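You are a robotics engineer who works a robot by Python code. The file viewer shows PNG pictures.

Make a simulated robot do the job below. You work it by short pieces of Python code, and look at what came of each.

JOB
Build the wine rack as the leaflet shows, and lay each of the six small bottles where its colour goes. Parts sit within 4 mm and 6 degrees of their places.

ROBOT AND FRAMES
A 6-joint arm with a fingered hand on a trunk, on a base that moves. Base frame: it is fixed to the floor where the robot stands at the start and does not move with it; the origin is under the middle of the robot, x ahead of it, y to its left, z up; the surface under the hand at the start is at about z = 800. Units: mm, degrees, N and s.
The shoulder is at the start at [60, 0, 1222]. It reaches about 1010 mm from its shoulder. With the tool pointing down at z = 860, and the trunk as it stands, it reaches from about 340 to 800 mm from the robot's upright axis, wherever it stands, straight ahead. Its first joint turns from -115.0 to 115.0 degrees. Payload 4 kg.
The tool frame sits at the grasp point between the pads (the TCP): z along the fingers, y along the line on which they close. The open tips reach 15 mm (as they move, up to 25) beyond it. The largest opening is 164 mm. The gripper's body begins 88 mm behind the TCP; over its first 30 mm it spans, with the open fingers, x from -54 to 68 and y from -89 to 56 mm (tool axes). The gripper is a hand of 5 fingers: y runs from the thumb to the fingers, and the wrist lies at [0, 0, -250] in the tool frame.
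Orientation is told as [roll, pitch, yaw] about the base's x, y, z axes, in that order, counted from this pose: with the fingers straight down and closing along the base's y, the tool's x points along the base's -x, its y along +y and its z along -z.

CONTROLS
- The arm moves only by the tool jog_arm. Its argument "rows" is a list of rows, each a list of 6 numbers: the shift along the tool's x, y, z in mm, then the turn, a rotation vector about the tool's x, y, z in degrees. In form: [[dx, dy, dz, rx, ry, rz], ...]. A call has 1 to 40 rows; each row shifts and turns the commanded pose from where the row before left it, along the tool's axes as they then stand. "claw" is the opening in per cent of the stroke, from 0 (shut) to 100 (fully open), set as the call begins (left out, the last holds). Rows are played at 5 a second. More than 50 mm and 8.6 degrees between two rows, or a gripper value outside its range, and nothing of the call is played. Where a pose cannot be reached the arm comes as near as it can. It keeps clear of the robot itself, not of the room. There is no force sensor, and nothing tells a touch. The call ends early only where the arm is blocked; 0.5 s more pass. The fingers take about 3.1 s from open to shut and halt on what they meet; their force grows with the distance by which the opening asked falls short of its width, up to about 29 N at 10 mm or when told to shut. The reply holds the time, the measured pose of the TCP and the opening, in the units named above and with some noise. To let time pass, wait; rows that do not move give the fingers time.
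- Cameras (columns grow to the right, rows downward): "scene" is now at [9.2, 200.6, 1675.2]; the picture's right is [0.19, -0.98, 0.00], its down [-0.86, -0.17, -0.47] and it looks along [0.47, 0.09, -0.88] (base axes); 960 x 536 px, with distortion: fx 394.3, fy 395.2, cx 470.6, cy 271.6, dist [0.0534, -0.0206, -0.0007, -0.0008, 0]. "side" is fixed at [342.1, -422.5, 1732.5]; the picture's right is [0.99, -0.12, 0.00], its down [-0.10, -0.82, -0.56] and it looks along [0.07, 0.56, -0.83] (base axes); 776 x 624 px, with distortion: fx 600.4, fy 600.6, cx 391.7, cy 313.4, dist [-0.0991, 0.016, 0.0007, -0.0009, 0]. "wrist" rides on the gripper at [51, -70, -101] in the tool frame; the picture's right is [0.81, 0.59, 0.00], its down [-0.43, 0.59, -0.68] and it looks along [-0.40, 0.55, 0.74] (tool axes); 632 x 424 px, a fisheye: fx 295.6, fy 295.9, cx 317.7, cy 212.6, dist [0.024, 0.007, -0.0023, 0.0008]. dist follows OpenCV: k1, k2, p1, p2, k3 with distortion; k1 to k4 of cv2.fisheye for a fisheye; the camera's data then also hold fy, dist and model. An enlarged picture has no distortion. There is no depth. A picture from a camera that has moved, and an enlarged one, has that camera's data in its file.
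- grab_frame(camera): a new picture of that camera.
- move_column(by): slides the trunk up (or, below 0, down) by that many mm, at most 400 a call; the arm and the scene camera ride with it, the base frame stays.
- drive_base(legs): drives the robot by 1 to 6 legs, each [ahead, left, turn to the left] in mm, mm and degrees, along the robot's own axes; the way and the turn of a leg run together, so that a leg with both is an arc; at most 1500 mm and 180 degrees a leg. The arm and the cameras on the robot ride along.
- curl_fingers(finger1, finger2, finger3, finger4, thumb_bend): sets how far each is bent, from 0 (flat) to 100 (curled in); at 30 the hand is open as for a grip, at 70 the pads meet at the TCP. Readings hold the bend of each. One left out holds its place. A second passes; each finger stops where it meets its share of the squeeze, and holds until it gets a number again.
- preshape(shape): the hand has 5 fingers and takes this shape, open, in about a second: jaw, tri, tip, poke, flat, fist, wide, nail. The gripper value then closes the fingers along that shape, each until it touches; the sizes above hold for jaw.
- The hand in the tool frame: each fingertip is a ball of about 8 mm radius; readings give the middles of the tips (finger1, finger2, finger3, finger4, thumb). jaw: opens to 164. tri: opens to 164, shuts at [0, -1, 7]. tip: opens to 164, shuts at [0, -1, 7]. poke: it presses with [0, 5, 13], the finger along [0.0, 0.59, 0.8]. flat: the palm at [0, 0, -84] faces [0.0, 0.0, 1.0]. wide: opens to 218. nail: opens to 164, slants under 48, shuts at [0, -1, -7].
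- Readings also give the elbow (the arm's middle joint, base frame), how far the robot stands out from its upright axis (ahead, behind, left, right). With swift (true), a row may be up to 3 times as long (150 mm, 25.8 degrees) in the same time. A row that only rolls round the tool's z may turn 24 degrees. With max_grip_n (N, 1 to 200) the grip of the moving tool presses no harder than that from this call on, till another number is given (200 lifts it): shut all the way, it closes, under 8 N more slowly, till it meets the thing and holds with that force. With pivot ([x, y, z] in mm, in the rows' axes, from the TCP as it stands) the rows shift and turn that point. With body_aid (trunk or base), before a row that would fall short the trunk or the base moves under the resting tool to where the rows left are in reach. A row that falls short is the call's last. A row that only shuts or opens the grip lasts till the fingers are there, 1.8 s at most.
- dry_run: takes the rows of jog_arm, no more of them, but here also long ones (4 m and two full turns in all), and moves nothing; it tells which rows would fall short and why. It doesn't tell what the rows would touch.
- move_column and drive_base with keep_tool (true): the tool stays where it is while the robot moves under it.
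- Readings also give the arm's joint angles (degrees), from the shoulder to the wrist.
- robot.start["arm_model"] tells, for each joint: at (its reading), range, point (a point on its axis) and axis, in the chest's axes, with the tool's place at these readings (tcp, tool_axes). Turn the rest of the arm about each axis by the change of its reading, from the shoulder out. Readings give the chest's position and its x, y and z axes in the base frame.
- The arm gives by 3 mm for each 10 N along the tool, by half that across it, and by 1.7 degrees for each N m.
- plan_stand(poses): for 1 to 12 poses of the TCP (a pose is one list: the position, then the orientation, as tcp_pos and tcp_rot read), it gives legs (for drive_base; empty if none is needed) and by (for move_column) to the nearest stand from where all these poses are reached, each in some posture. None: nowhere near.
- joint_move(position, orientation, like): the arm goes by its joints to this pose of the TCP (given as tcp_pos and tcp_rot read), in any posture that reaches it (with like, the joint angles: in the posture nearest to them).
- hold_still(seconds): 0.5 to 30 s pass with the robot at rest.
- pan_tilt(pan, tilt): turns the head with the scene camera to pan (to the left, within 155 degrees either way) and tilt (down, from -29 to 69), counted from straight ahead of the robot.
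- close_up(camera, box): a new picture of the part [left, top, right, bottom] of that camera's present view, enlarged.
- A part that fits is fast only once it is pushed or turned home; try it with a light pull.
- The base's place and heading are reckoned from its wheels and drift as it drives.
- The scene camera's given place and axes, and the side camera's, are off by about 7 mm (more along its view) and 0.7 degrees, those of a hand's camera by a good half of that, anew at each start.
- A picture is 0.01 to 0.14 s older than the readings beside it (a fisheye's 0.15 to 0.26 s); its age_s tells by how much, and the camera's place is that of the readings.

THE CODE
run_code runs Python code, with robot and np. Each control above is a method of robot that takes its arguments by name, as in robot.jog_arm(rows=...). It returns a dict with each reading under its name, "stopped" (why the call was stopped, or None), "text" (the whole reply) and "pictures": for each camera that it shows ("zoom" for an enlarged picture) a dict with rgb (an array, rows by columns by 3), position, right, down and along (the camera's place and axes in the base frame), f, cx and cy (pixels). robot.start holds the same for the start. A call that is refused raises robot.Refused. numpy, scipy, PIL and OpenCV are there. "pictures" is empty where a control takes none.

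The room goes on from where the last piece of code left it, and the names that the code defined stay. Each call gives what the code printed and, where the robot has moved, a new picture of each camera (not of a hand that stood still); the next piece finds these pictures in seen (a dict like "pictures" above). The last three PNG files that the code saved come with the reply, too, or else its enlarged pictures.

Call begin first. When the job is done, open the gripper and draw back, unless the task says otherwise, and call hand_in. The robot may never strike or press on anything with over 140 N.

Request:
begin()

```text
The code runs in /workdir/runs/start0.
time_s: 0.0
tcp_pos: [504.6, 119.0, 1085.7]
tcp_rot: [-0.2, 0.1, 0.0]
grip_width: 164.0
shape: jaw
bend: [30.0, 30.0, 30.0, 30.0, 30.0]
fingertips: [[85.0, -28.2, 7.1], [53.1, 73.3, 6.2], [-53.7, 72.7, 6.8], [-84.4, -27.3, 7.0], [0.1, -90.1, 7.4]]
joint angles: [-14.9, 13.1, 0.0, 115.1, 0.0, 51.8, -75.1]
elbow: [175.2, 29.9, 1554.9]
trunk travel left (down, up): [-750.0, 240.0]
robot x, y, heading: [2.9, -0.6, 0.1]
stands out: [602.0, 308.0, 308.0, 308.0]
chest position: [0.8, 1.9, 1221.5]
chest axes: [[1.0, 0.0, -0.0011], [0.0, 1.0, -0.0012], [0.0011, 0.0012, 1.0]]
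head pan, tilt: [11.0, 61.6]
at 0 s; pictures: scene, wrist, side
```

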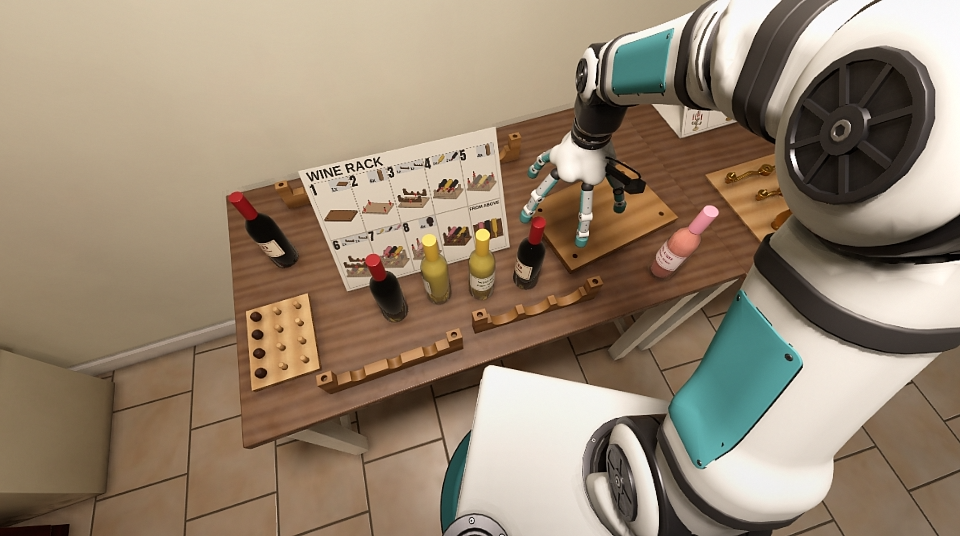

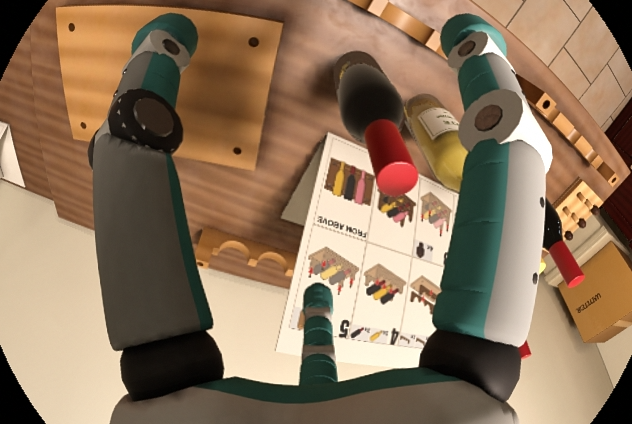

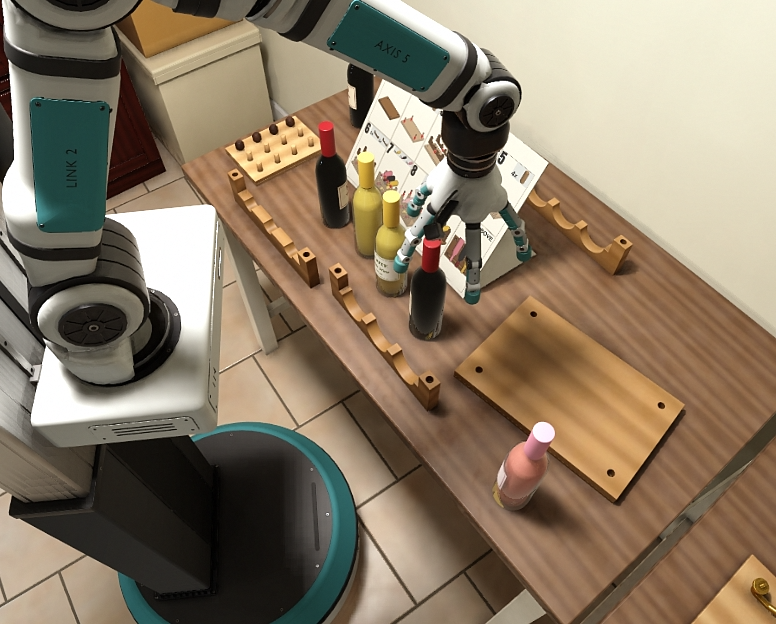

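```python
import json
print({k:(v if k!='pictures' else list(v)) for k,v in robot.start.items()})
r=robot.close_up(camera='scene',box=[295,120,525,300])
print(r['text'])
from PIL import Image
Image.fromarray(r['pictures']['zoom']['rgb']).save('z1.png')
print({k:v for k,v in r['pictures']['zoom'].items() if k!='rgb'})
```

```text
{'stopped': None, 'text': 'time_s: 0.0\ntcp_pos: [504.6, 119.0, 1085.7]\ntcp_rot: [-0.2, 0.1, 0.0]\ngrip_width: 164.0\nshape: jaw\nbend: [30.0, 30.0, 30.0, 30.0, 30.0]\nfingertips: [[85.0, -28.2, 7.1], [53.1, 73.3, 6.2], [-53.7, 72.7, 6.8], [-84.4, -27.3, 7.0], [0.1, -90.1, 7.4]]\njoint angles: [-14.9, 13.1, 0.0, 115.1, 0.0, 51.8, -75.1]\nelbow: [175.2, 29.9, 1554.9]\ntrunk travel left (down, up): [-750.0, 240.0]\nrobot x, y, heading: [2.9, -0.6, 0.1]\nstands out: [602.0, 308.0, 308.0, 308.0]\nchest position: [0.8, 1.9, 1221.5]\nchest axes: [[1.0, 0.0, -0.0011], [0.0, 1.0, -0.0012], [0.0011, 0.0012, 1.0]]\nhead pan, tilt: [11.0, 61.6]', 'time_s': 0.0, 'tcp_pos': [504.6, 119.0, 1085.7], 'tcp_rot': [-0.2, 0.1, 0.0], 'grip_width': 164.0, 'shape': 'jaw', 'bend': [30.0, 30.0, 30.0, 30.0, 30.0], 'fingertips': [[85.0, -28.2, 7.1], [53.1, 73.3, 6.2], [-53.7, 72.7, 6.8], [-84.4, -27.3, 7.0], [0.1, -90.1, 7.4]], 'joint angles': [-14.9, 13.1, 0.0, 115.1, 0.0, 51.8, -75.1], 'elbow': [175.2, 29.9, 1554.9], 'trunk travel left (down, up)': [-750.0, 240.0], 'robot x, y, heading': [2.9, -0.6, 0.1], 'stands out': [602.0, 308.0, 308.0, 308.0], 'chest position': [0.8, 1.9, 1221.5], 'chest axes': [[1.0, 0.0, -0.0011], [0.0, 1.0, -0.0012], [0.0011, 0.0012, 1.0]], 'head pan, tilt': [11.0, 61.6], 'pictures': ['scene', 'wrist', 'side'], 'arm_model': {'at': [-14.87, 13.11, 0.0, 115.11, 0.01, 51.77, -75.13], 'range': [[-112.0, 112.0], [-18.0, 155.0], [0.0, 0.0], [2.0, 147.0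], [-164.0, 164.0], [-81.0, 81.0], [-172.0, 172.0]], 'point': [[58.8, -1.4, -99.6], [58.6, -1.5, 0.4], [81.7, 4.5, 103.5], [172.3, 28.3, 335.3], [293.9, 60.7, 286.0], [502.8, 116.3, 116.3], [502.9, 116.4, 46.3]], 'axis': [[0.0011, 0.0012, -1.0], [-0.2566, 0.9665, 0.0009], [0.0, 0.0, 0.0], [-0.2566, 0.9665, 0.0009], [0.76, 0.2024, -0.6176], [-0.2565, 0.9665, 0.001], [0.0013, 0.0014, -1.0]], 'slides': [False, False, False, False, False, False, False], 'tcp': [503.1, 116.6, -133.8], 'tool_axes': [[-1.0, 0.0, -0.0013], [0.0, 1.0, 0.0014], [0.0013, 0.0014, -1.0]]}}
3.02 times; it has an f, cx and cy of its own
{'position': array([   9.2,  200.6, 1675.2]), 'right': array([ 0.1903, -0.9817,  0.001 ]), 'down': array([-0.8645, -0.1681, -0.4738]), 'along': array([ 0.4653,  0.0893, -0.8807]), 'f': 1189.5, 'cx': 660.0, 'cy': 452.1, 'age_s': 0.123}
at 0 s; pictures: z1.png
```

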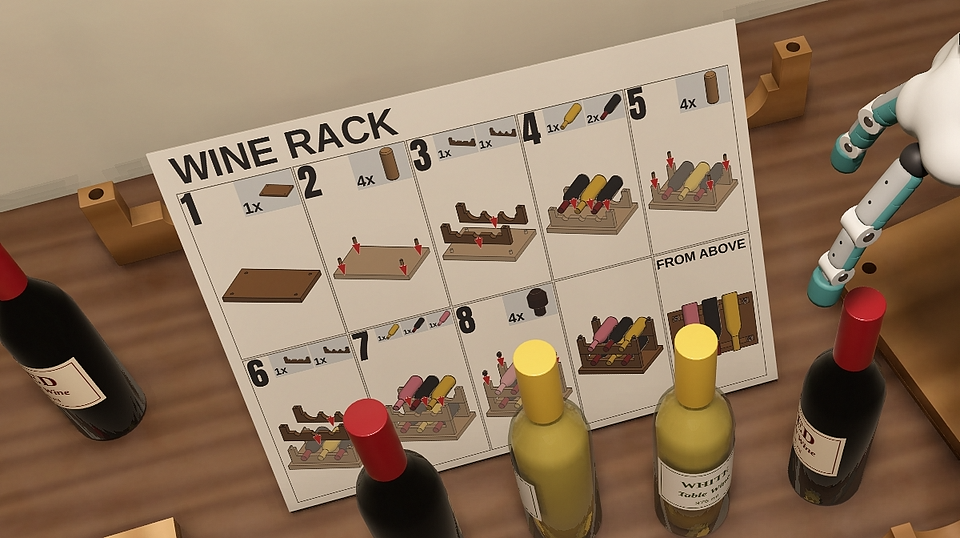

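```python
def cu(cam,box,name):
    r=robot.close_up(camera=cam,box=box)
    p=r['pictures']['zoom']
    Image.fromarray(p['rgb']).save(name)
    return p
p=cu('scene',[385,145,475,215],'z1.png')
p=cu('scene',[430,135,510,205],'z2.png')
p=cu('scene',[425,190,510,260],'z3.png')
```

```text
at 0 s; pictures: z1.png, z2.png, z3.png
```

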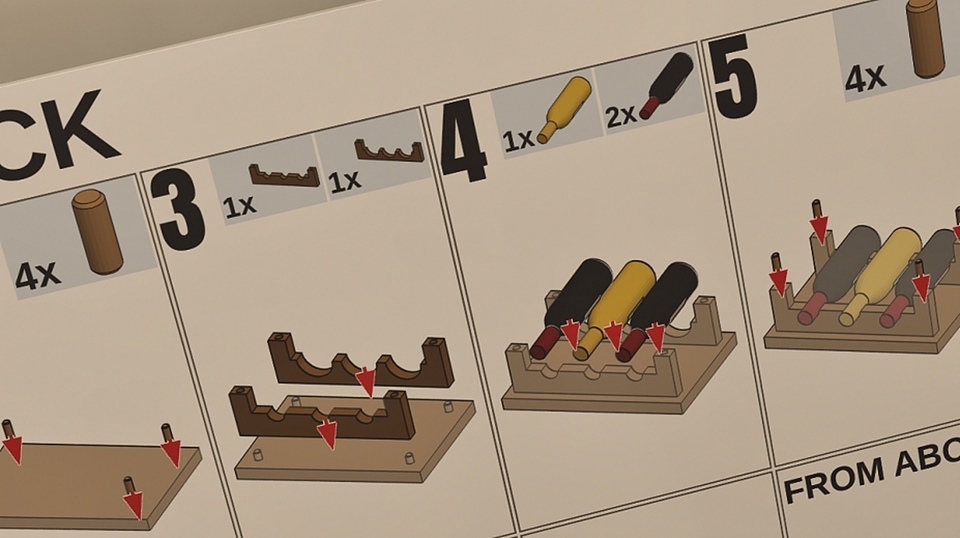

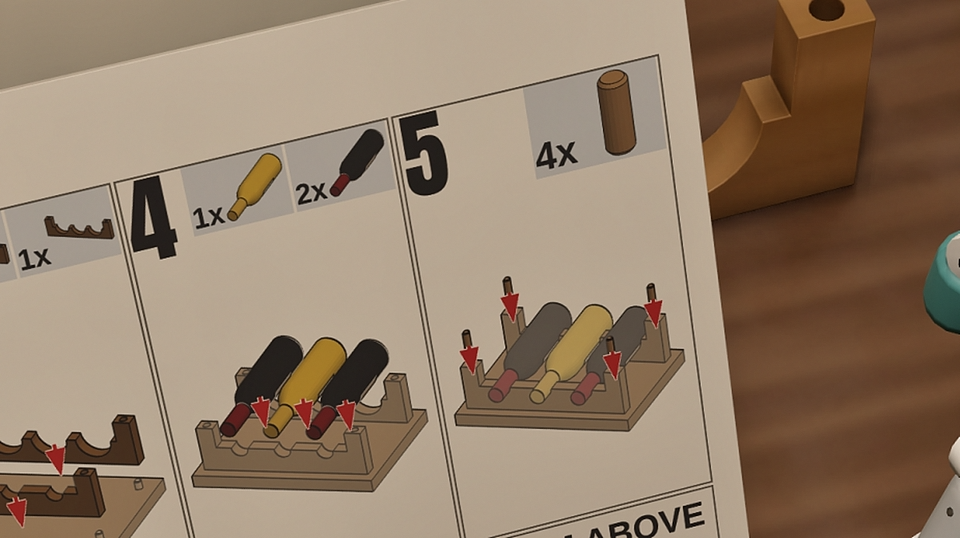

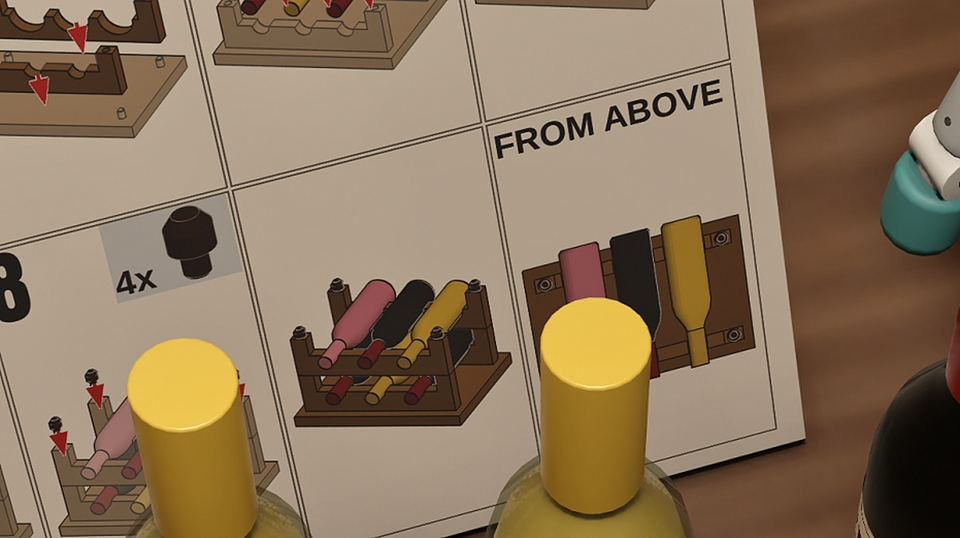

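```python
p=cu('scene',[330,210,430,290],'z1.png')
p=cu('scene',[225,285,385,400],'z2.png')
p=cu('scene',[310,265,620,400],'z3.png')
```

```text
at 0 s; pictures: z1.png, z2.png, z3.png
```

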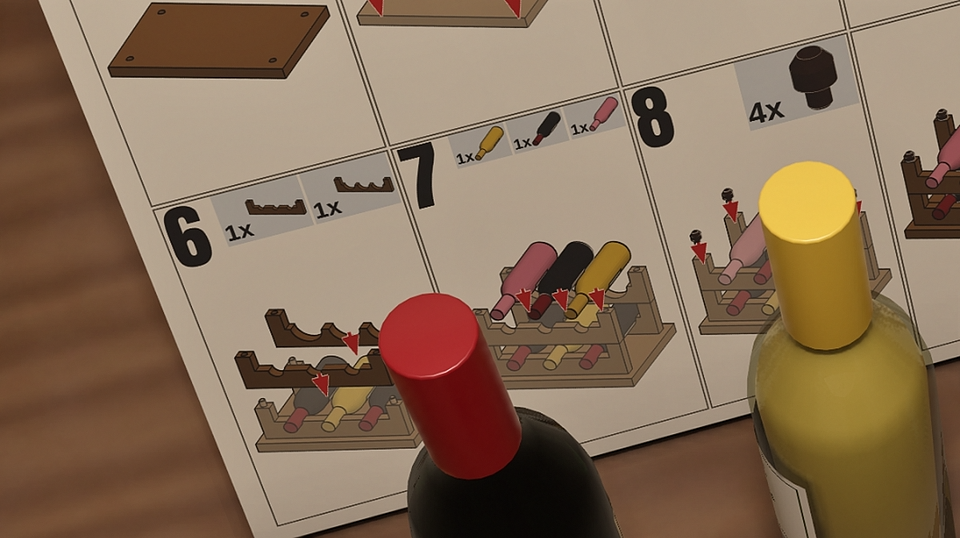

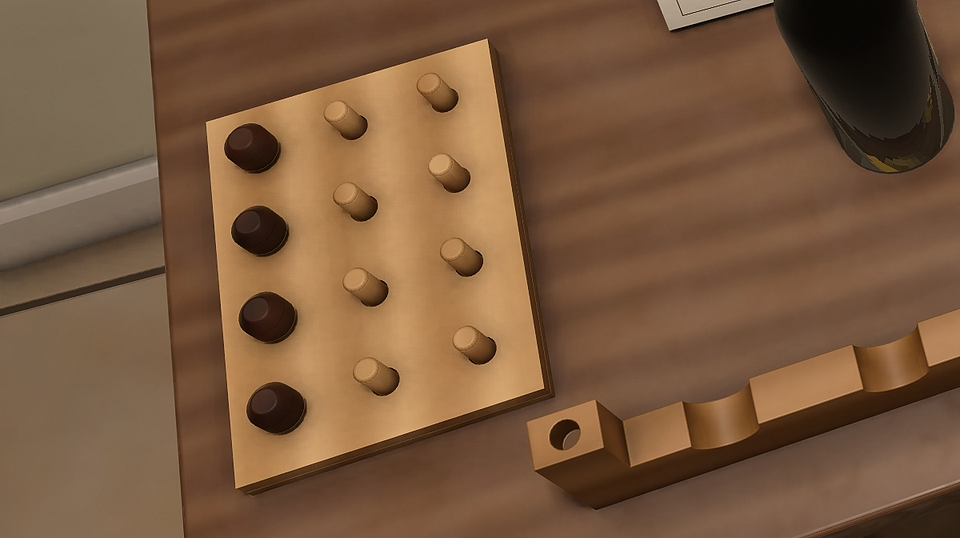

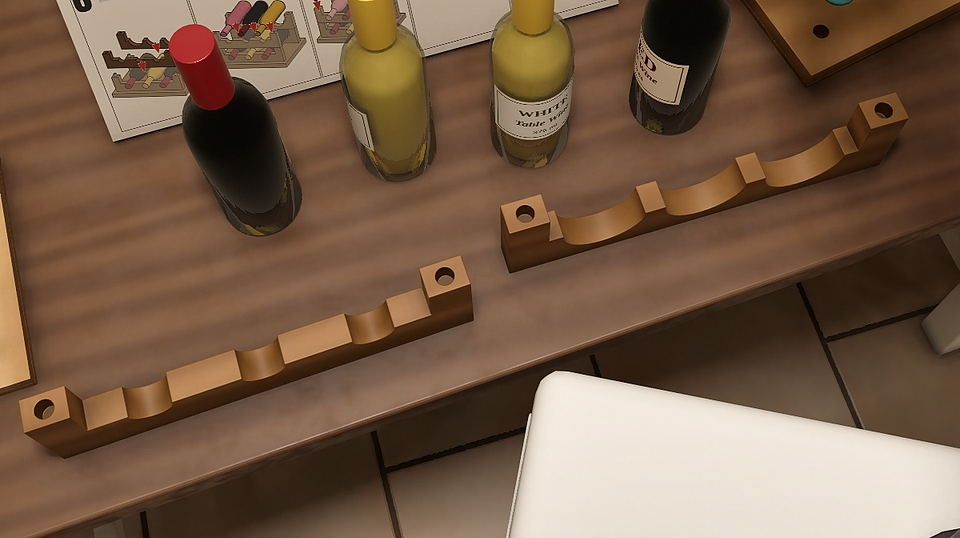

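```python
p=cu('side',[210,100,350,210],'z1.png')
p=cu('side',[210,150,460,420],'z2.png')
p=cu('side',[440,170,700,510],'z3.png')
```

```text
at 0 s; pictures: z1.png, z2.png, z3.png
```

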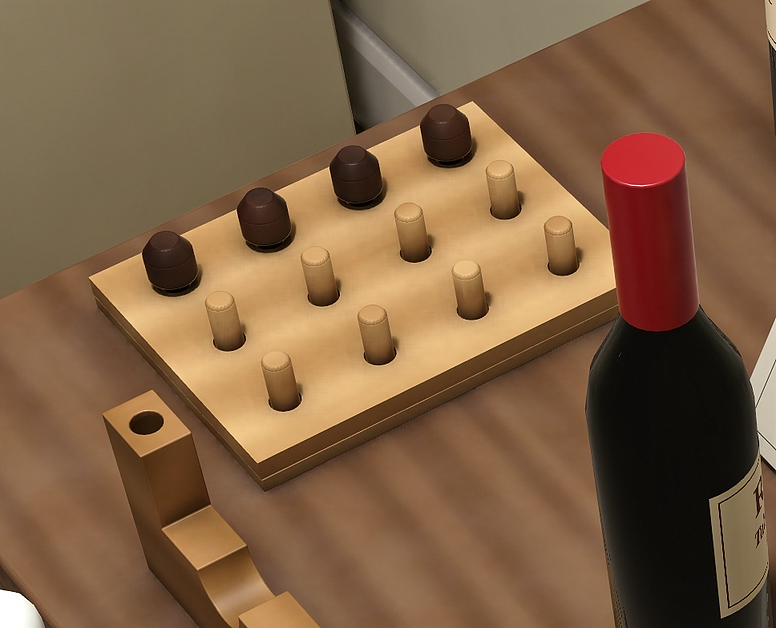

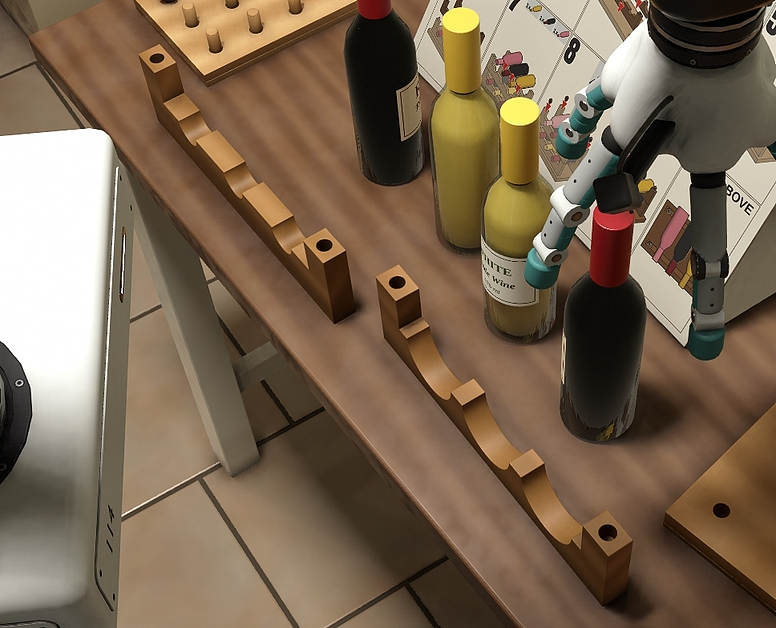

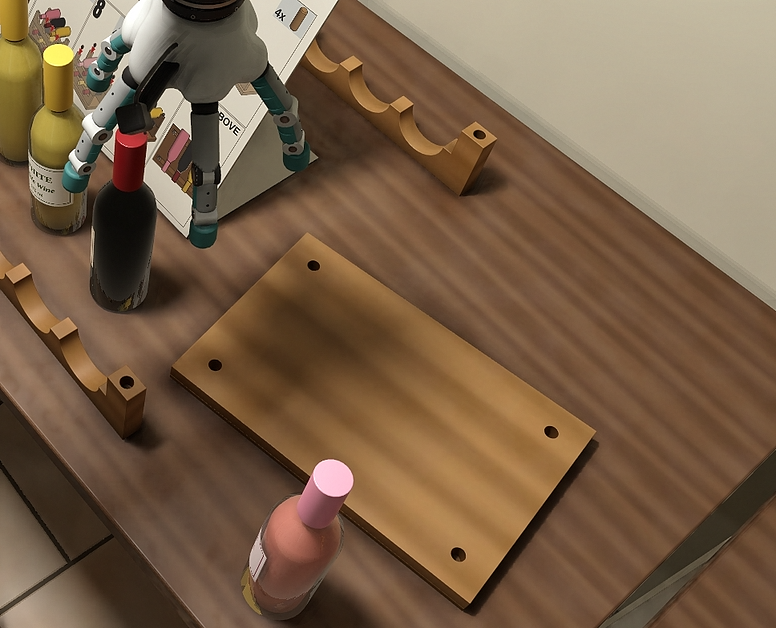

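```python
lib = r'''
import numpy as np, cv2
from PIL import Image, ImageDraw
from scipy.spatial.transform import Rotation as Rot
np.set_printoptions(precision=2,suppress=True,linewidth=160)
def camR(p): return np.array([p['right'],p['down'],p['along']],float)
def camK(p): return np.array([[p['f'],0,p['cx']],[0,p.get('fy',p['f']),p['cy']],[0,0,1]],float)
def ray(p,uv):
    uv=np.array(uv,float).reshape(-1,1,2)
    K=camK(p)
    d=p.get('dist',None)
    if d is None:
        n=(uv.reshape(-1,2)-K[:2,2])/np.array([K[0,0],K[1,1]])
    elif len(d)==4:
        n=cv2.fisheye.undistortPoints(uv,K,np.array(d,float)).reshape(-1,2)
    else:
        n=cv2.undistortPointsIter(uv,K,np.array(d,float),None,None,(3,50,1e-9)).reshape(-1,2)
    v=np.c_[n,np.ones(len(n))]@camR(p)
    v/=np.linalg.norm(v,axis=1)[:,None]
    return v[0] if len(v)==1 else v
def proj(p,X):
    X=np.array(X,float).reshape(-1,3)
    c=(X-np.array(p['position']))@camR(p).T
    K=camK(p); d=p.get('dist',None)
    if d is None:
        uv=c[:,:2]/c[:,2:]*np.array([K[0,0],K[1,1]])+K[:2,2]
    elif len(d)==4:
        uv=cv2.fisheye.projectPoints(c.reshape(-1,1,3),np.zeros(3),np.zeros(3),K,np.array(d,float))[0].reshape(-1,2)
    else:
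        uv=cv2.projectPoints(c,np.zeros(3),np.zeros(3),K,np.array(d,float))[0].reshape(-1,2)
    return uv[0] if len(uv)==1 else uv
def onz(p,uv,z):
    v=np.atleast_2d(ray(p,uv)); o=np.array(p['position'],float)
    X=o+v*((z-o[2])/v[:,2])[:,None]
    return X[0] if len(X)==1 else X
def tri(obs):
    A=np.zeros((3,3));b=np.zeros(3);L=[]
    for p,uv in obs:
        v=ray(p,uv);o=np.array(p['position'],float)
        M=np.eye(3)-np.outer(v,v);A+=M;b+=M@o;L.append((M,o))
    X=np.linalg.solve(A,b)
    return X,[round(float(np.linalg.norm(M@(X-o))),2) for M,o in L]
R0=np.diag([-1.,1,-1])
def rpy2R(r): return Rot.from_euler('xyz',r,degrees=True).as_matrix()@R0
def R2rpy(R): return Rot.from_matrix(R@R0.T).as_euler('xyz',degrees=True)
'''
open('lib.py','w').write(lib); exec(lib)
S=robot.start['pictures']
for k in S: print(k,{a:b for a,b in S[k].items() if a!='rgb'})
sc,sd,wr=S['scene'],S['side'],S['wrist']
for n,a,b in [('base hole FL',(574,256),(479,370)),('base hole BL',(539,209),(533,314)),('base hole FR',(661,213),(611,473)),
  ('railB L hole',(479,316),(338,270)),('railB R hole',(594,283),(432,380)),('railN L',(324,378),(235,173)),('railN R',(454,334),(308,256)),('rail back R',(515,136),(623,242)),
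  ('rose top',(711,213),(543,432)),('red1 top',(373,261),(326,126)),('wh1 top',(429,241),(366,157)),('wh2 top',(482,235),(390,195)),('red2 top',(538,223),(432,242))]:
    print(n,*tri([(sc,a),(sd,b)]))
```

```text
scene {'position': array([   9.2,  200.6, 1675.2]), 'right': array([ 0.19, -0.98,  0.  ]), 'down': array([-0.86, -0.17, -0.47]), 'along': array([ 0.47,  0.09, -0.88]), 'f': 394.3, 'cx': 470.6, 'cy': 271.6, 'fy': 395.2, 'dist': array([ 0.05, -0.02, -0.  , -0.  ,  0.  ]), 'model': 'radial', 'age_s': 0.123}
wrist {'position': array([ 455. ,   50. , 1187.7]), 'right': array([-0.81,  0.59, -0.  ]), 'down': array([0.43, 0.6 , 0.68]), 'along': array([ 0.4 ,  0.55, -0.74]), 'f': 295.6, 'cx': 317.7, 'cy': 212.6, 'fy': 295.9, 'dist': array([ 0.02,  0.01, -0.  ,  0.  ]), 'model': 'fisheye', 'age_s': 0.167}
side {'position': array([ 342.1, -422.5, 1732.5]), 'right': array([ 0.99, -0.12,  0.  ]), 'down': array([-0.1 , -0.82, -0.56]), 'along': array([ 0.07,  0.56, -0.83]), 'f': 600.4, 'cx': 391.7, 'cy': 313.4, 'fy': 600.6, 'dist': array([-0.1 ,  0.02,  0.  , -0.  ,  0.  ]), 'model': 'radial', 'age_s': 0.107}
base hole FL [546.5   45.93 838.25] [3.9, 3.9]
base hole BL [667.89 145.51 841.96] [1.96, 1.96]
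base hole FR [ 711.72 -161.56  845.86] [3.61, 3.61]
railB L hole [324.99 244.34 895.16] [5.06, 5.06]
railB R hole [454.53   8.58 890.43] [6.57, 6.57]
railN L [138.18 512.74 904.77] [3.33, 3.33]
railN R [274.89 287.3  892.4 ] [2.93, 2.93]
rail back R [853.51 241.55 902.54] [3.71, 3.71]
rose top [ 555.56 -162.54 1053.75] [5.14, 5.14]
red1 top [ 330.26  444.29 1052.29] [4.36, 4.36]
wh1 top [ 392.24  355.06 1051.34] [4.35, 4.35]
wh2 top [ 421.66  258.97 1054.07] [3.36, 3.36]
red2 top [ 472.69  158.1  1049.  ] [3.34, 3.34]
at 0 s; pictures: none, as the robot has not moved
```

```python
import time
lib2=r'''
LAST={}
def upd(r):
    if 'tcp_pos' in r: LAST.update({k:v for k,v in r.items() if k not in('pictures',)})
    if r.get('stopped'): print('STOPPED:',r['stopped'])
    return r
def pose(r=None):
    r=r or LAST
    return np.array(r['tcp_pos'],float),rpy2R(r['tcp_rot'])
def mkrows(p0,Ra,p1,Rb,step=40,rstep=7,n=None):
    rv=Rot.from_matrix(Ra.T@Rb).as_rotvec()
    if n is None: n=max(1,int(np.ceil(max(np.linalg.norm(p1-p0)/step,np.degrees(np.linalg.norm(rv))/rstep))))
    rows=[];R=Ra.copy();d=(p1-p0)/n;dR=Rot.from_rotvec(rv/n).as_matrix()
    for i in range(n):
        rows.append([float(x) for x in list(R.T@d)+list(np.degrees(rv/n))]);R=R@dR
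    return rows
def st():
    print('t',LAST['time_s'],'tcp',LAST['tcp_pos'],LAST['tcp_rot'],'w',LAST['grip_width'],'J',LAST['joint angles'])
'''
open('lib2.py','w').write(lib2); exec(lib2)
upd(robot.start)
r=upd(robot.jog_arm(rows=[[0,0,-30,0,0,0]]*3)); print(r['text']); print(r['pictures'].keys())
A=[]
for i in range(8):
    t=time.time(); r=upd(robot.hold_still(seconds=0.5)); A.append(r['tcp_pos']+r['tcp_rot']+r['chest position']+r['robot x, y, heading']); 
print(time.time()-t)
A=np.array(A);print(A);print(A.std(0))
r=robot.grab_frame(camera='wrist');print(r.keys(), r['text'])
```

```text
time_s: 1.8
tcp_pos: [503.4, 119.1, 1177.4]
tcp_rot: [-0.2, 0.1, 0.0]
grip_width: 164.0
shape: jaw
bend: [30.0, 30.0, 30.0, 30.0, 30.0]
fingertips: [[85.0, -28.2, 7.1], [53.1, 73.3, 6.2], [-53.7, 72.7, 6.8], [-84.4, -27.3, 7.0], [0.1, -90.1, 7.4]]
joint angles: [-14.9, 6.2, 0.0, 109.5, 0.0, 64.3, -75.1]
elbow: [137.2, 21.5, 1566.7]
joints allow a turn about the tool's z of: [240.0, -90.0]
trunk travel left (down, up): [-750.0, 240.0]
robot x, y, heading: [2.9, -0.6, 0.1]
stands out: [600.0, 308.0, 308.0, 308.0]
chest position: [0.5, 1.9, 1221.5]
chest axes: [[1.0, 0.0, -0.0009], [0.0, 1.0, -0.0012], [0.0009, 0.0012, 1.0]]
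head pan, tilt: [11.0, 61.6]
dict_keys([])
0.26332592964172363
[[ 503.5  119.1 1177.2   -0.2    0.1    0.     0.6    1.9 1221.5    2.9   -0.6    0.1]
 [ 503.5  119.1 1177.1   -0.2    0.1    0.     0.6    1.9 1221.5    2.9   -0.6    0.1]
 [ 503.5  119.1 1177.1   -0.2    0.1    0.     0.6    1.9 1221.5    2.9   -0.6    0.1]
 [ 503.5  119.1 1177.2   -0.2    0.1    0.     0.6    1.9 1221.5    2.9   -0.6    0.1]
 [ 503.5  119.1 1177.1   -0.2    0.1    0.     0.6    1.9 1221.5    2.9   -0.6    0.1]
 [ 503.5  119.1 1177.1   -0.2    0.1    0.     0.6    1.9 1221.5    2.9   -0.6    0.1]
 [ 503.5  119.1 1177.1   -0.2    0.1    0.     0.6    1.9 1221.5    2.9   -0.6    0.1]
 [ 503.5  119.1 1177.1   -0.2    0.1    0.     0.6    1.9 1221.5    2.9   -0.6    0.1]]
[0.   0.   0.04 0.   0.   0.   0.   0.   0.   0.   0.   0.  ]
dict_keys(['stopped', 'text', 'taken', 'pictures']) taken
at 6 s; pictures: scene, wrist, side
```

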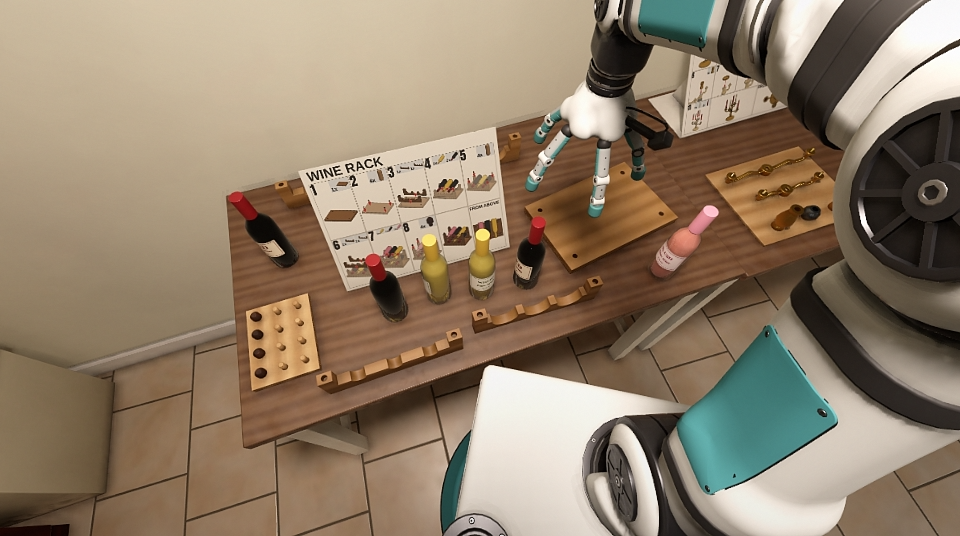

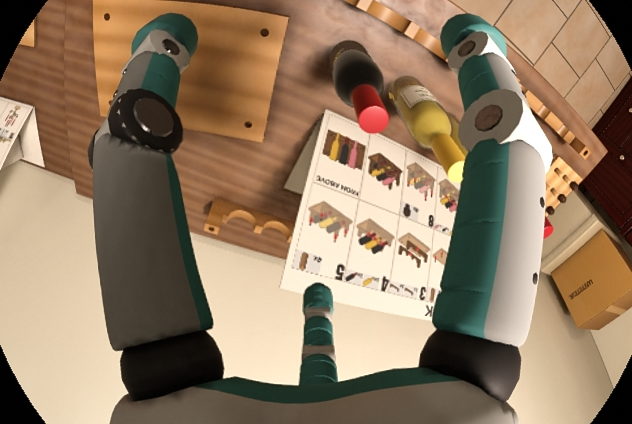

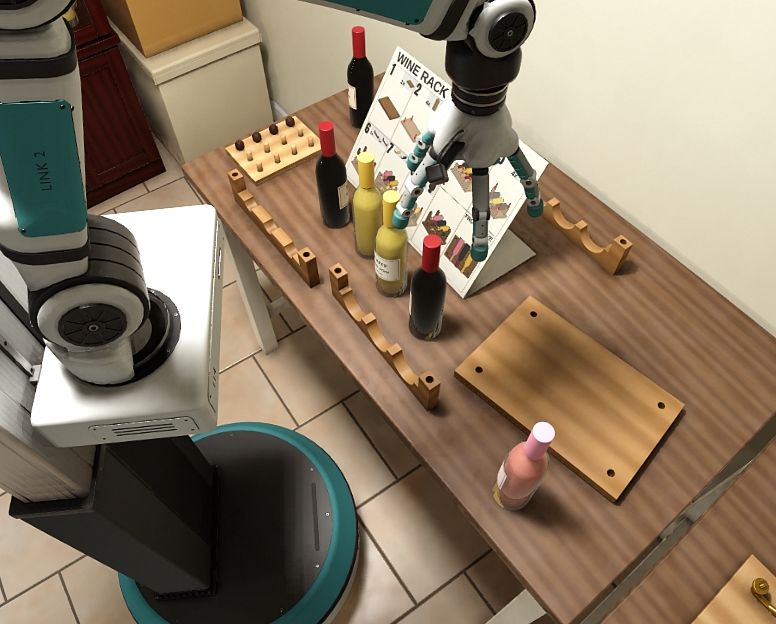

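```python
ims=[]
ROOM=[]
for pan,tilt in [(80,55),(150,55),(-60,60),(-130,55)]:
    r=upd(robot.pan_tilt(pan=pan,tilt=tilt))
    p=robot.grab_frame(camera='scene')['pictures']['scene']; ROOM.append(p); ims.append(p['rgb'])
    print(pan,tilt,p['position'],p['along'])
Image.fromarray(np.vstack(ims[:2])).save('z1.png');Image.fromarray(np.vstack(ims[2:])).save('z2.png')
r=upd(robot.pan_tilt(pan=11,tilt=61.6))
```

```text
80 55 [ -45.   263.3 1683.7] [ 0.1   0.56 -0.82]
150 55 [-125.   226.1 1683.8] [-0.5   0.29 -0.82]
-60 60 [ -23.1  126.3 1677.2] [ 0.25 -0.43 -0.87]
-130 55 [-107.8  128.6 1683.8] [-0.37 -0.44 -0.82]
at 17 s; pictures: scene, wrist, side, z1.png, z2.png
```

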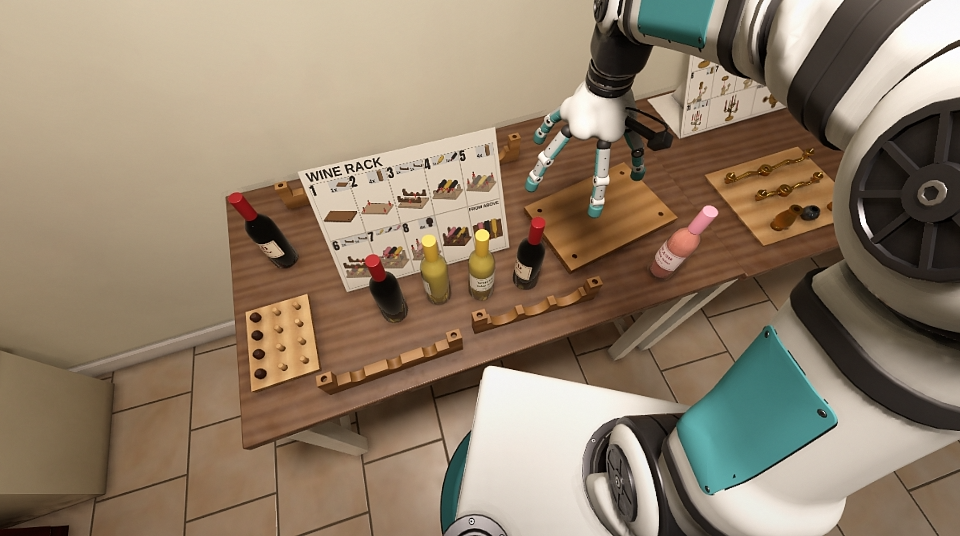

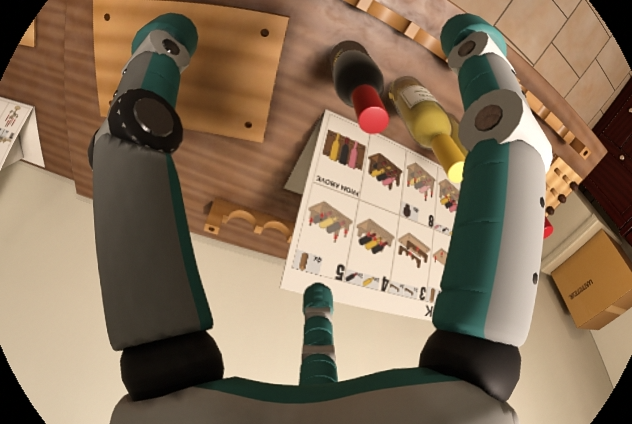

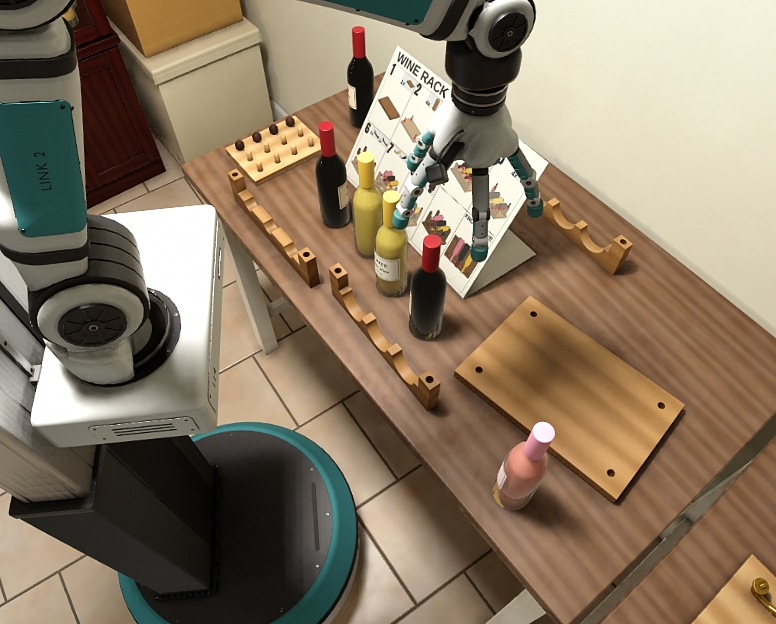

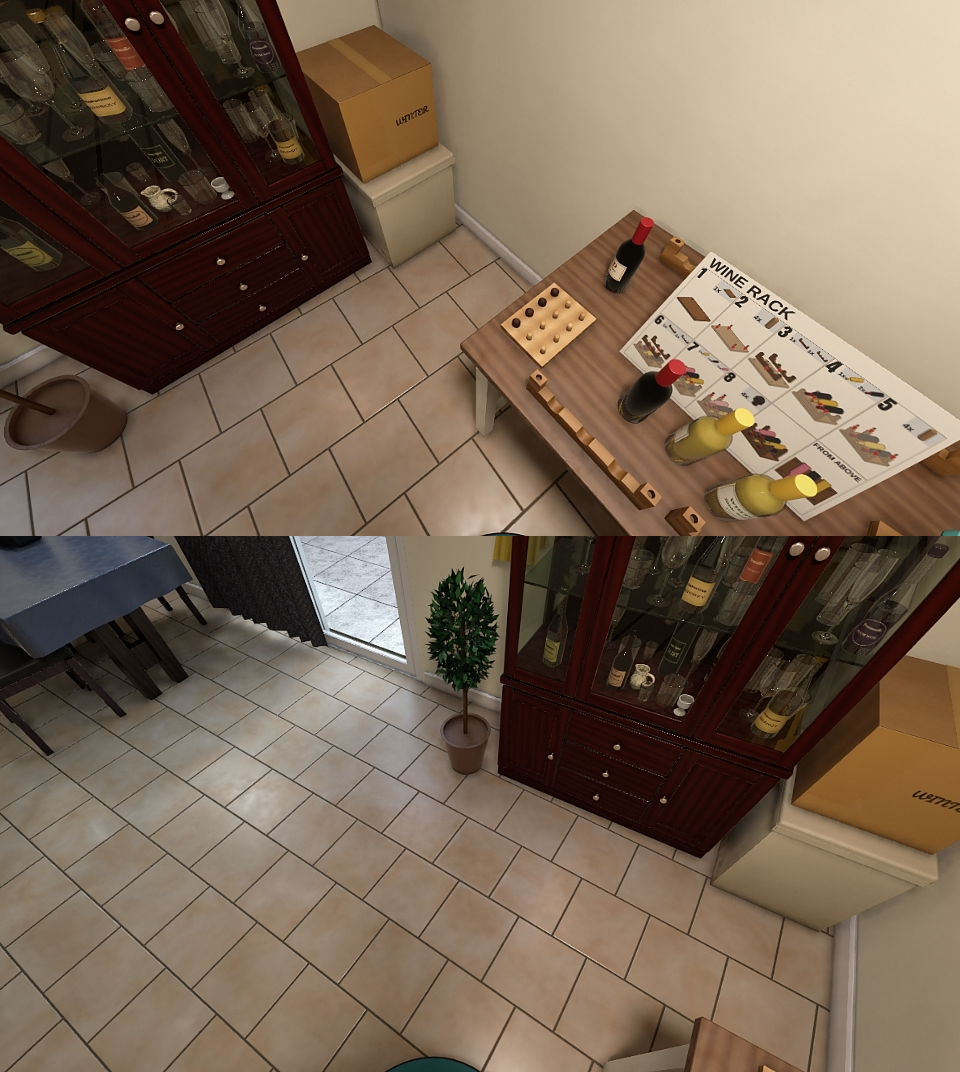

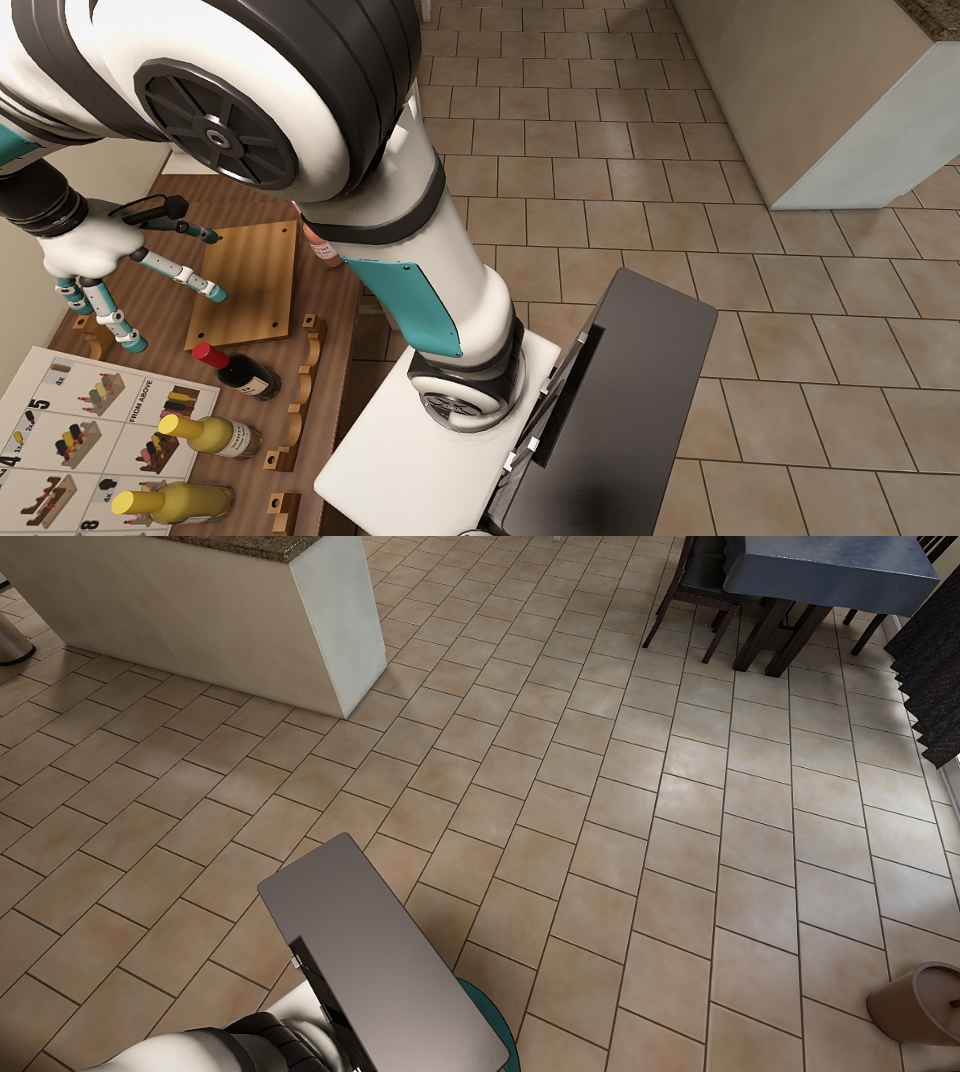

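```python
lib3=r'''
AM=robot.start['arm_model']
_at=np.array(AM['at']);_pt=np.array(AM['point']);_ax=np.array(AM['axis'],float)
JI=[0,1,3,4,5,6]
JR=np.array(AM['range'],float)
for _i in JI:_ax[_i]/=np.linalg.norm(_ax[_i])
def fk(q,pts=False):
    R=np.eye(3);t=np.zeros(3);P=[]
    for i in JI:
        P.append(R@_pt[i]+t)
        Ri=Rot.from_rotvec(_ax[i]*np.radians(q[i]-_at[i])).as_matrix()
        t=R@(_pt[i]-Ri@_pt[i])+t;R=R@Ri
    p=R@np.array(AM['tcp'])+t;Rt=R@np.array(AM['tool_axes']).T
    return (p,Rt,np.array(P)) if pts else (p,Rt)
def goto(p=None,R=None,step=40,rstep=7,claw=None,n=None,**kw):
    p0,Ra=pose()
    p=p0 if p is None else np.array(p,float)
    R=Ra if R is None else R
    rows=mkrows(p0,Ra,p,R,step,rstep,n)
    if claw is not None: kw['claw']=claw
    for i in range(0,len(rows),40):
        r=upd(robot.jog_arm(rows=rows[i:i+40],**kw))
        if r.get('stopped'): break
    p1,R1=pose()
    e=np.linalg.norm(p1-p);er=np.degrees(Rot.from_matrix(R1.T@R).magnitude())
    if e>3 or er>1.5: print('goto err',p1-p,er); print(r['text'][:400])
    return r
def grab(c):
    return robot.grab_frame(camera=c)['pictures'][c]
def zoom(c,box):
    return robot.close_up(camera=c,box=[float(b) for b in box])['pictures']['zoom']
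def save(p,name):
    Image.fromarray(p['rgb'] if isinstance(p,dict) else p).save(name)
def claw(v,n=1,**kw):
    return upd(robot.jog_arm(rows=[[0,0,0,0,0,0]]*n,claw=v,**kw))
'''
open('lib3.py','w').write(lib3); exec(lib3)
print(fk(LAST['joint angles'])[0]+LAST['chest position'],LAST['tcp_pos'])
goto([620,-20,1177],rpy2R([0,0,0])); goto([620,-20,1100]); st()
ims=[]
for sh in ['tip','nail','tri','jaw']:
    r=upd(robot.preshape(shape=sh)); print(sh,r['grip_width'],r['bend'],r['fingertips'])
    for c in [60,40,20,10,0]:
        r=claw(c,3); print('  ',c,r['grip_width'],r['bend'],r['fingertips'])
        if c==10:
            ims.append(np.hstack([cv2.resize(zoom('side',[480,130,740,340])['rgb'],(527,424)),grab('wrist')['rgb']]))
    claw(100,5)
save(np.vstack(ims[:2]),'z1.png');save(np.vstack(ims[2:]),'z2.png')
```

```text
[ 501.22  117.97 1178.09] [503.3, 118.7, 1177.2]
t 20.2 tcp [619.5, -19.7, 1099.9] [0.2, -0.2, 0.1] w 164.0 J [2.1, 25.9, 0.0, 94.5, 0.2, 59.5, -92.3]
tip 164.0 [9.0, 30.0, 30.0, 9.0, 27.0] [[110.1, -35.6, -7.8], [53.1, 73.3, 6.2], [-53.7, 72.7, 6.8], [-110.1, -34.9, -8.4], [0.1, -90.1, 7.4]]
   60 98.0 [0.0, 46.0, 46.0, 0.0, 46.0] [[113.2, -37.5, -11.6], [33.0, 45.8, 7.0], [-33.1, 46.3, 7.4], [-113.5, -36.6, -11.1], [0.1, -57.3, 7.2]]
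   40 64.5 [0.0, 54.0, 54.0, 0.0, 54.0] [[111.6, -36.0, -10.7], [23.8, 32.8, 6.6], [-23.9, 33.8, 6.8], [-109.8, -35.0, -8.2], [-0.5, -39.9, 6.8]]
   20 33.2 [0.0, 62.0, 62.0, 4.0, 62.0] [[112.0, -37.0, -11.4], [13.8, 19.4, 5.4], [-13.6, 19.2, 6.0], [-109.8, -35.0, -8.2], [0.0, -24.3, 5.7]]
   10 16.2 [0.0, 66.0, 66.0, 0.0, 66.0] [[112.0, -37.0, -11.4], [9.2, 12.2, 6.0], [-8.5, 13.0, 5.3], [-111.8, -36.1, -10.3], [0.3, -16.4, 7.2]]
   0 0.0 [16.0, 68.0, 68.0, 15.0, 70.0] [[102.3, -32.0, -1.7], [6.4, 5.0, 9.1], [-6.2, 4.8, 9.3], [-103.1, -33.0, -2.7], [0.7, -1.5, 4.5]]
nail 163.6 [0.0, 30.0, 30.0, 0.0, 30.0] [[112.9, -36.1, -11.1], [53.2, 73.4, 6.9], [-53.2, 72.8, 6.8], [-112.5, -37.2, -10.6], [0.0, -90.1, 6.9]]
   60 97.9 [0.0, 46.0, 46.0, 0.0, 46.0] [[110.9, -36.1, -9.1], [33.4, 45.7, 7.3], [-34.1, 46.0, 6.7], [-111.6, -36.2, -9.2], [0.4, -57.1, 6.0]]
   40 66.8 [0.0, 55.0, 55.0, 0.0, 51.0] [[113.3, -35.9, -11.1], [24.3, 32.9, 2.9], [-24.4, 33.5, 2.7], [-109.4, -35.7, -7.8], [0.3, -40.3, 2.7]]
   20 31.9 [0.0, 68.0, 68.0, 3.0, 56.0] [[113.3, -35.9, -11.1], [14.0, 18.5, -7.3], [-14.1, 19.1, -7.9], [-110.9, -36.1, -9.0], [-0.2, -24.6, -8.0]]
   10 17.0 [0.0, 72.0, 72.0, 0.0, 60.0] [[113.3, -35.9, -11.1], [9.8, 13.9, -7.5], [-10.0, 12.4, -7.2], [-110.9, -36.1, -9.0], [0.9, -16.4, -7.2]]
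   0 0.1 [15.0, 75.0, 75.0, 16.0, 88.0] [[102.0, -33.7, -1.9], [5.4, 3.6, -7.0], [-4.5, 3.5, -6.1], [-101.3, -33.2, -1.0], [0.4, -5.1, -7.0]]
tri 163.4 [0.0, 30.0, 30.0, 4.0, 30.0] [[113.3, -37.0, -11.3], [53.5, 72.9, 7.2], [-53.1, 72.8, 6.0], [-109.9, -34.8, -7.1], [-0.6, -90.2, 6.6]]
   60 97.7 [0.0, 46.0, 46.0, 1.0, 46.0] [[110.7, -36.0, -9.0], [33.7, 46.4, 6.9], [-33.3, 46.6, 6.0], [-109.9, -34.8, -7.1], [0.1, -56.9, 6.9]]
   40 65.3 [9.0, 54.0, 54.0, 0.0, 54.0] [[106.6, -35.0, -6.3], [23.8, 33.7, 6.4], [-24.2, 32.9, 5.8], [-111.1, -36.5, -8.9], [-0.1, -40.7, 6.6]]
   20 34.0 [0.0, 63.0, 62.0, 8.0, 62.0] [[112.0, -37.7, -9.9], [13.8, 19.4, 5.9], [-13.6, 18.7, 6.1], [-110.4, -36.3, -8.2], [0.6, -24.1, 5.8]]
   10 16.7 [8.0, 67.0, 67.0, 0.0, 66.0] [[108.7, -34.7, -6.7], [8.8, 13.4, 6.0], [-9.2, 12.8, 5.8], [-111.2, -36.2, -8.7], [0.4, -15.5, 5.7]]
   0 0.1 [12.0, 67.0, 70.0, 14.0, 70.0] [[105.4, -33.4, -3.5], [4.9, 4.0, 10.6], [-6.4, 5.7, 6.9], [-102.9, -33.2, -1.9], [0.2, -3.0, 5.7]]
jaw 163.6 [31.0, 30.0, 30.0, 30.0, 23.0] [[83.6, -26.7, 10.2], [53.1, 72.9, 6.4], [-51.9, 72.3, 7.5], [-86.1, -27.2, 5.9], [0.1, -90.7, 6.5]]
   60 97.6 [46.0, 46.0, 46.0, 46.0, 46.0] [[54.0, -17.8, 6.0], [34.3, 46.2, 6.2], [-32.4, 46.4, 6.8], [-54.1, -17.9, 6.8], [0.0, -57.0, 7.4]]
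   40 65.8 [54.0, 54.0, 54.0, 54.0, 54.0] [[38.9, -13.2, 5.8], [24.0, 32.7, 5.9], [-24.0, 33.0, 5.5], [-39.5, -12.8, 6.8], [-0.4, -40.6, 7.9]]
   20 32.4 [62.0, 62.0, 62.0, 62.0, 62.0] [[22.8, -6.4, 7.0], [13.4, 18.0, 6.2], [-13.9, 20.4, 6.8], [-23.1, -7.6, 5.4], [0.1, -24.6, 7.5]]
   10 16.5 [66.0, 66.0, 66.0, 66.0, 66.0] [[15.4, -6.2, 7.1], [8.5, 13.5, 6.7], [-9.8, 12.9, 7.4], [-15.5, -4.8, 6.4], [-0.6, -16.8, 6.3]]
   0 0.0 [69.0, 66.0, 66.0, 67.0, 70.0] [[6.8, -2.1, 9.5], [5.3, 6.1, 10.9], [-4.3, 5.9, 10.6], [-6.9, -3.3, 10.0], [-0.3, -7.4, 6.6]]
at 70 s; pictures: scene, wrist, side, z1.png, z2.png
```

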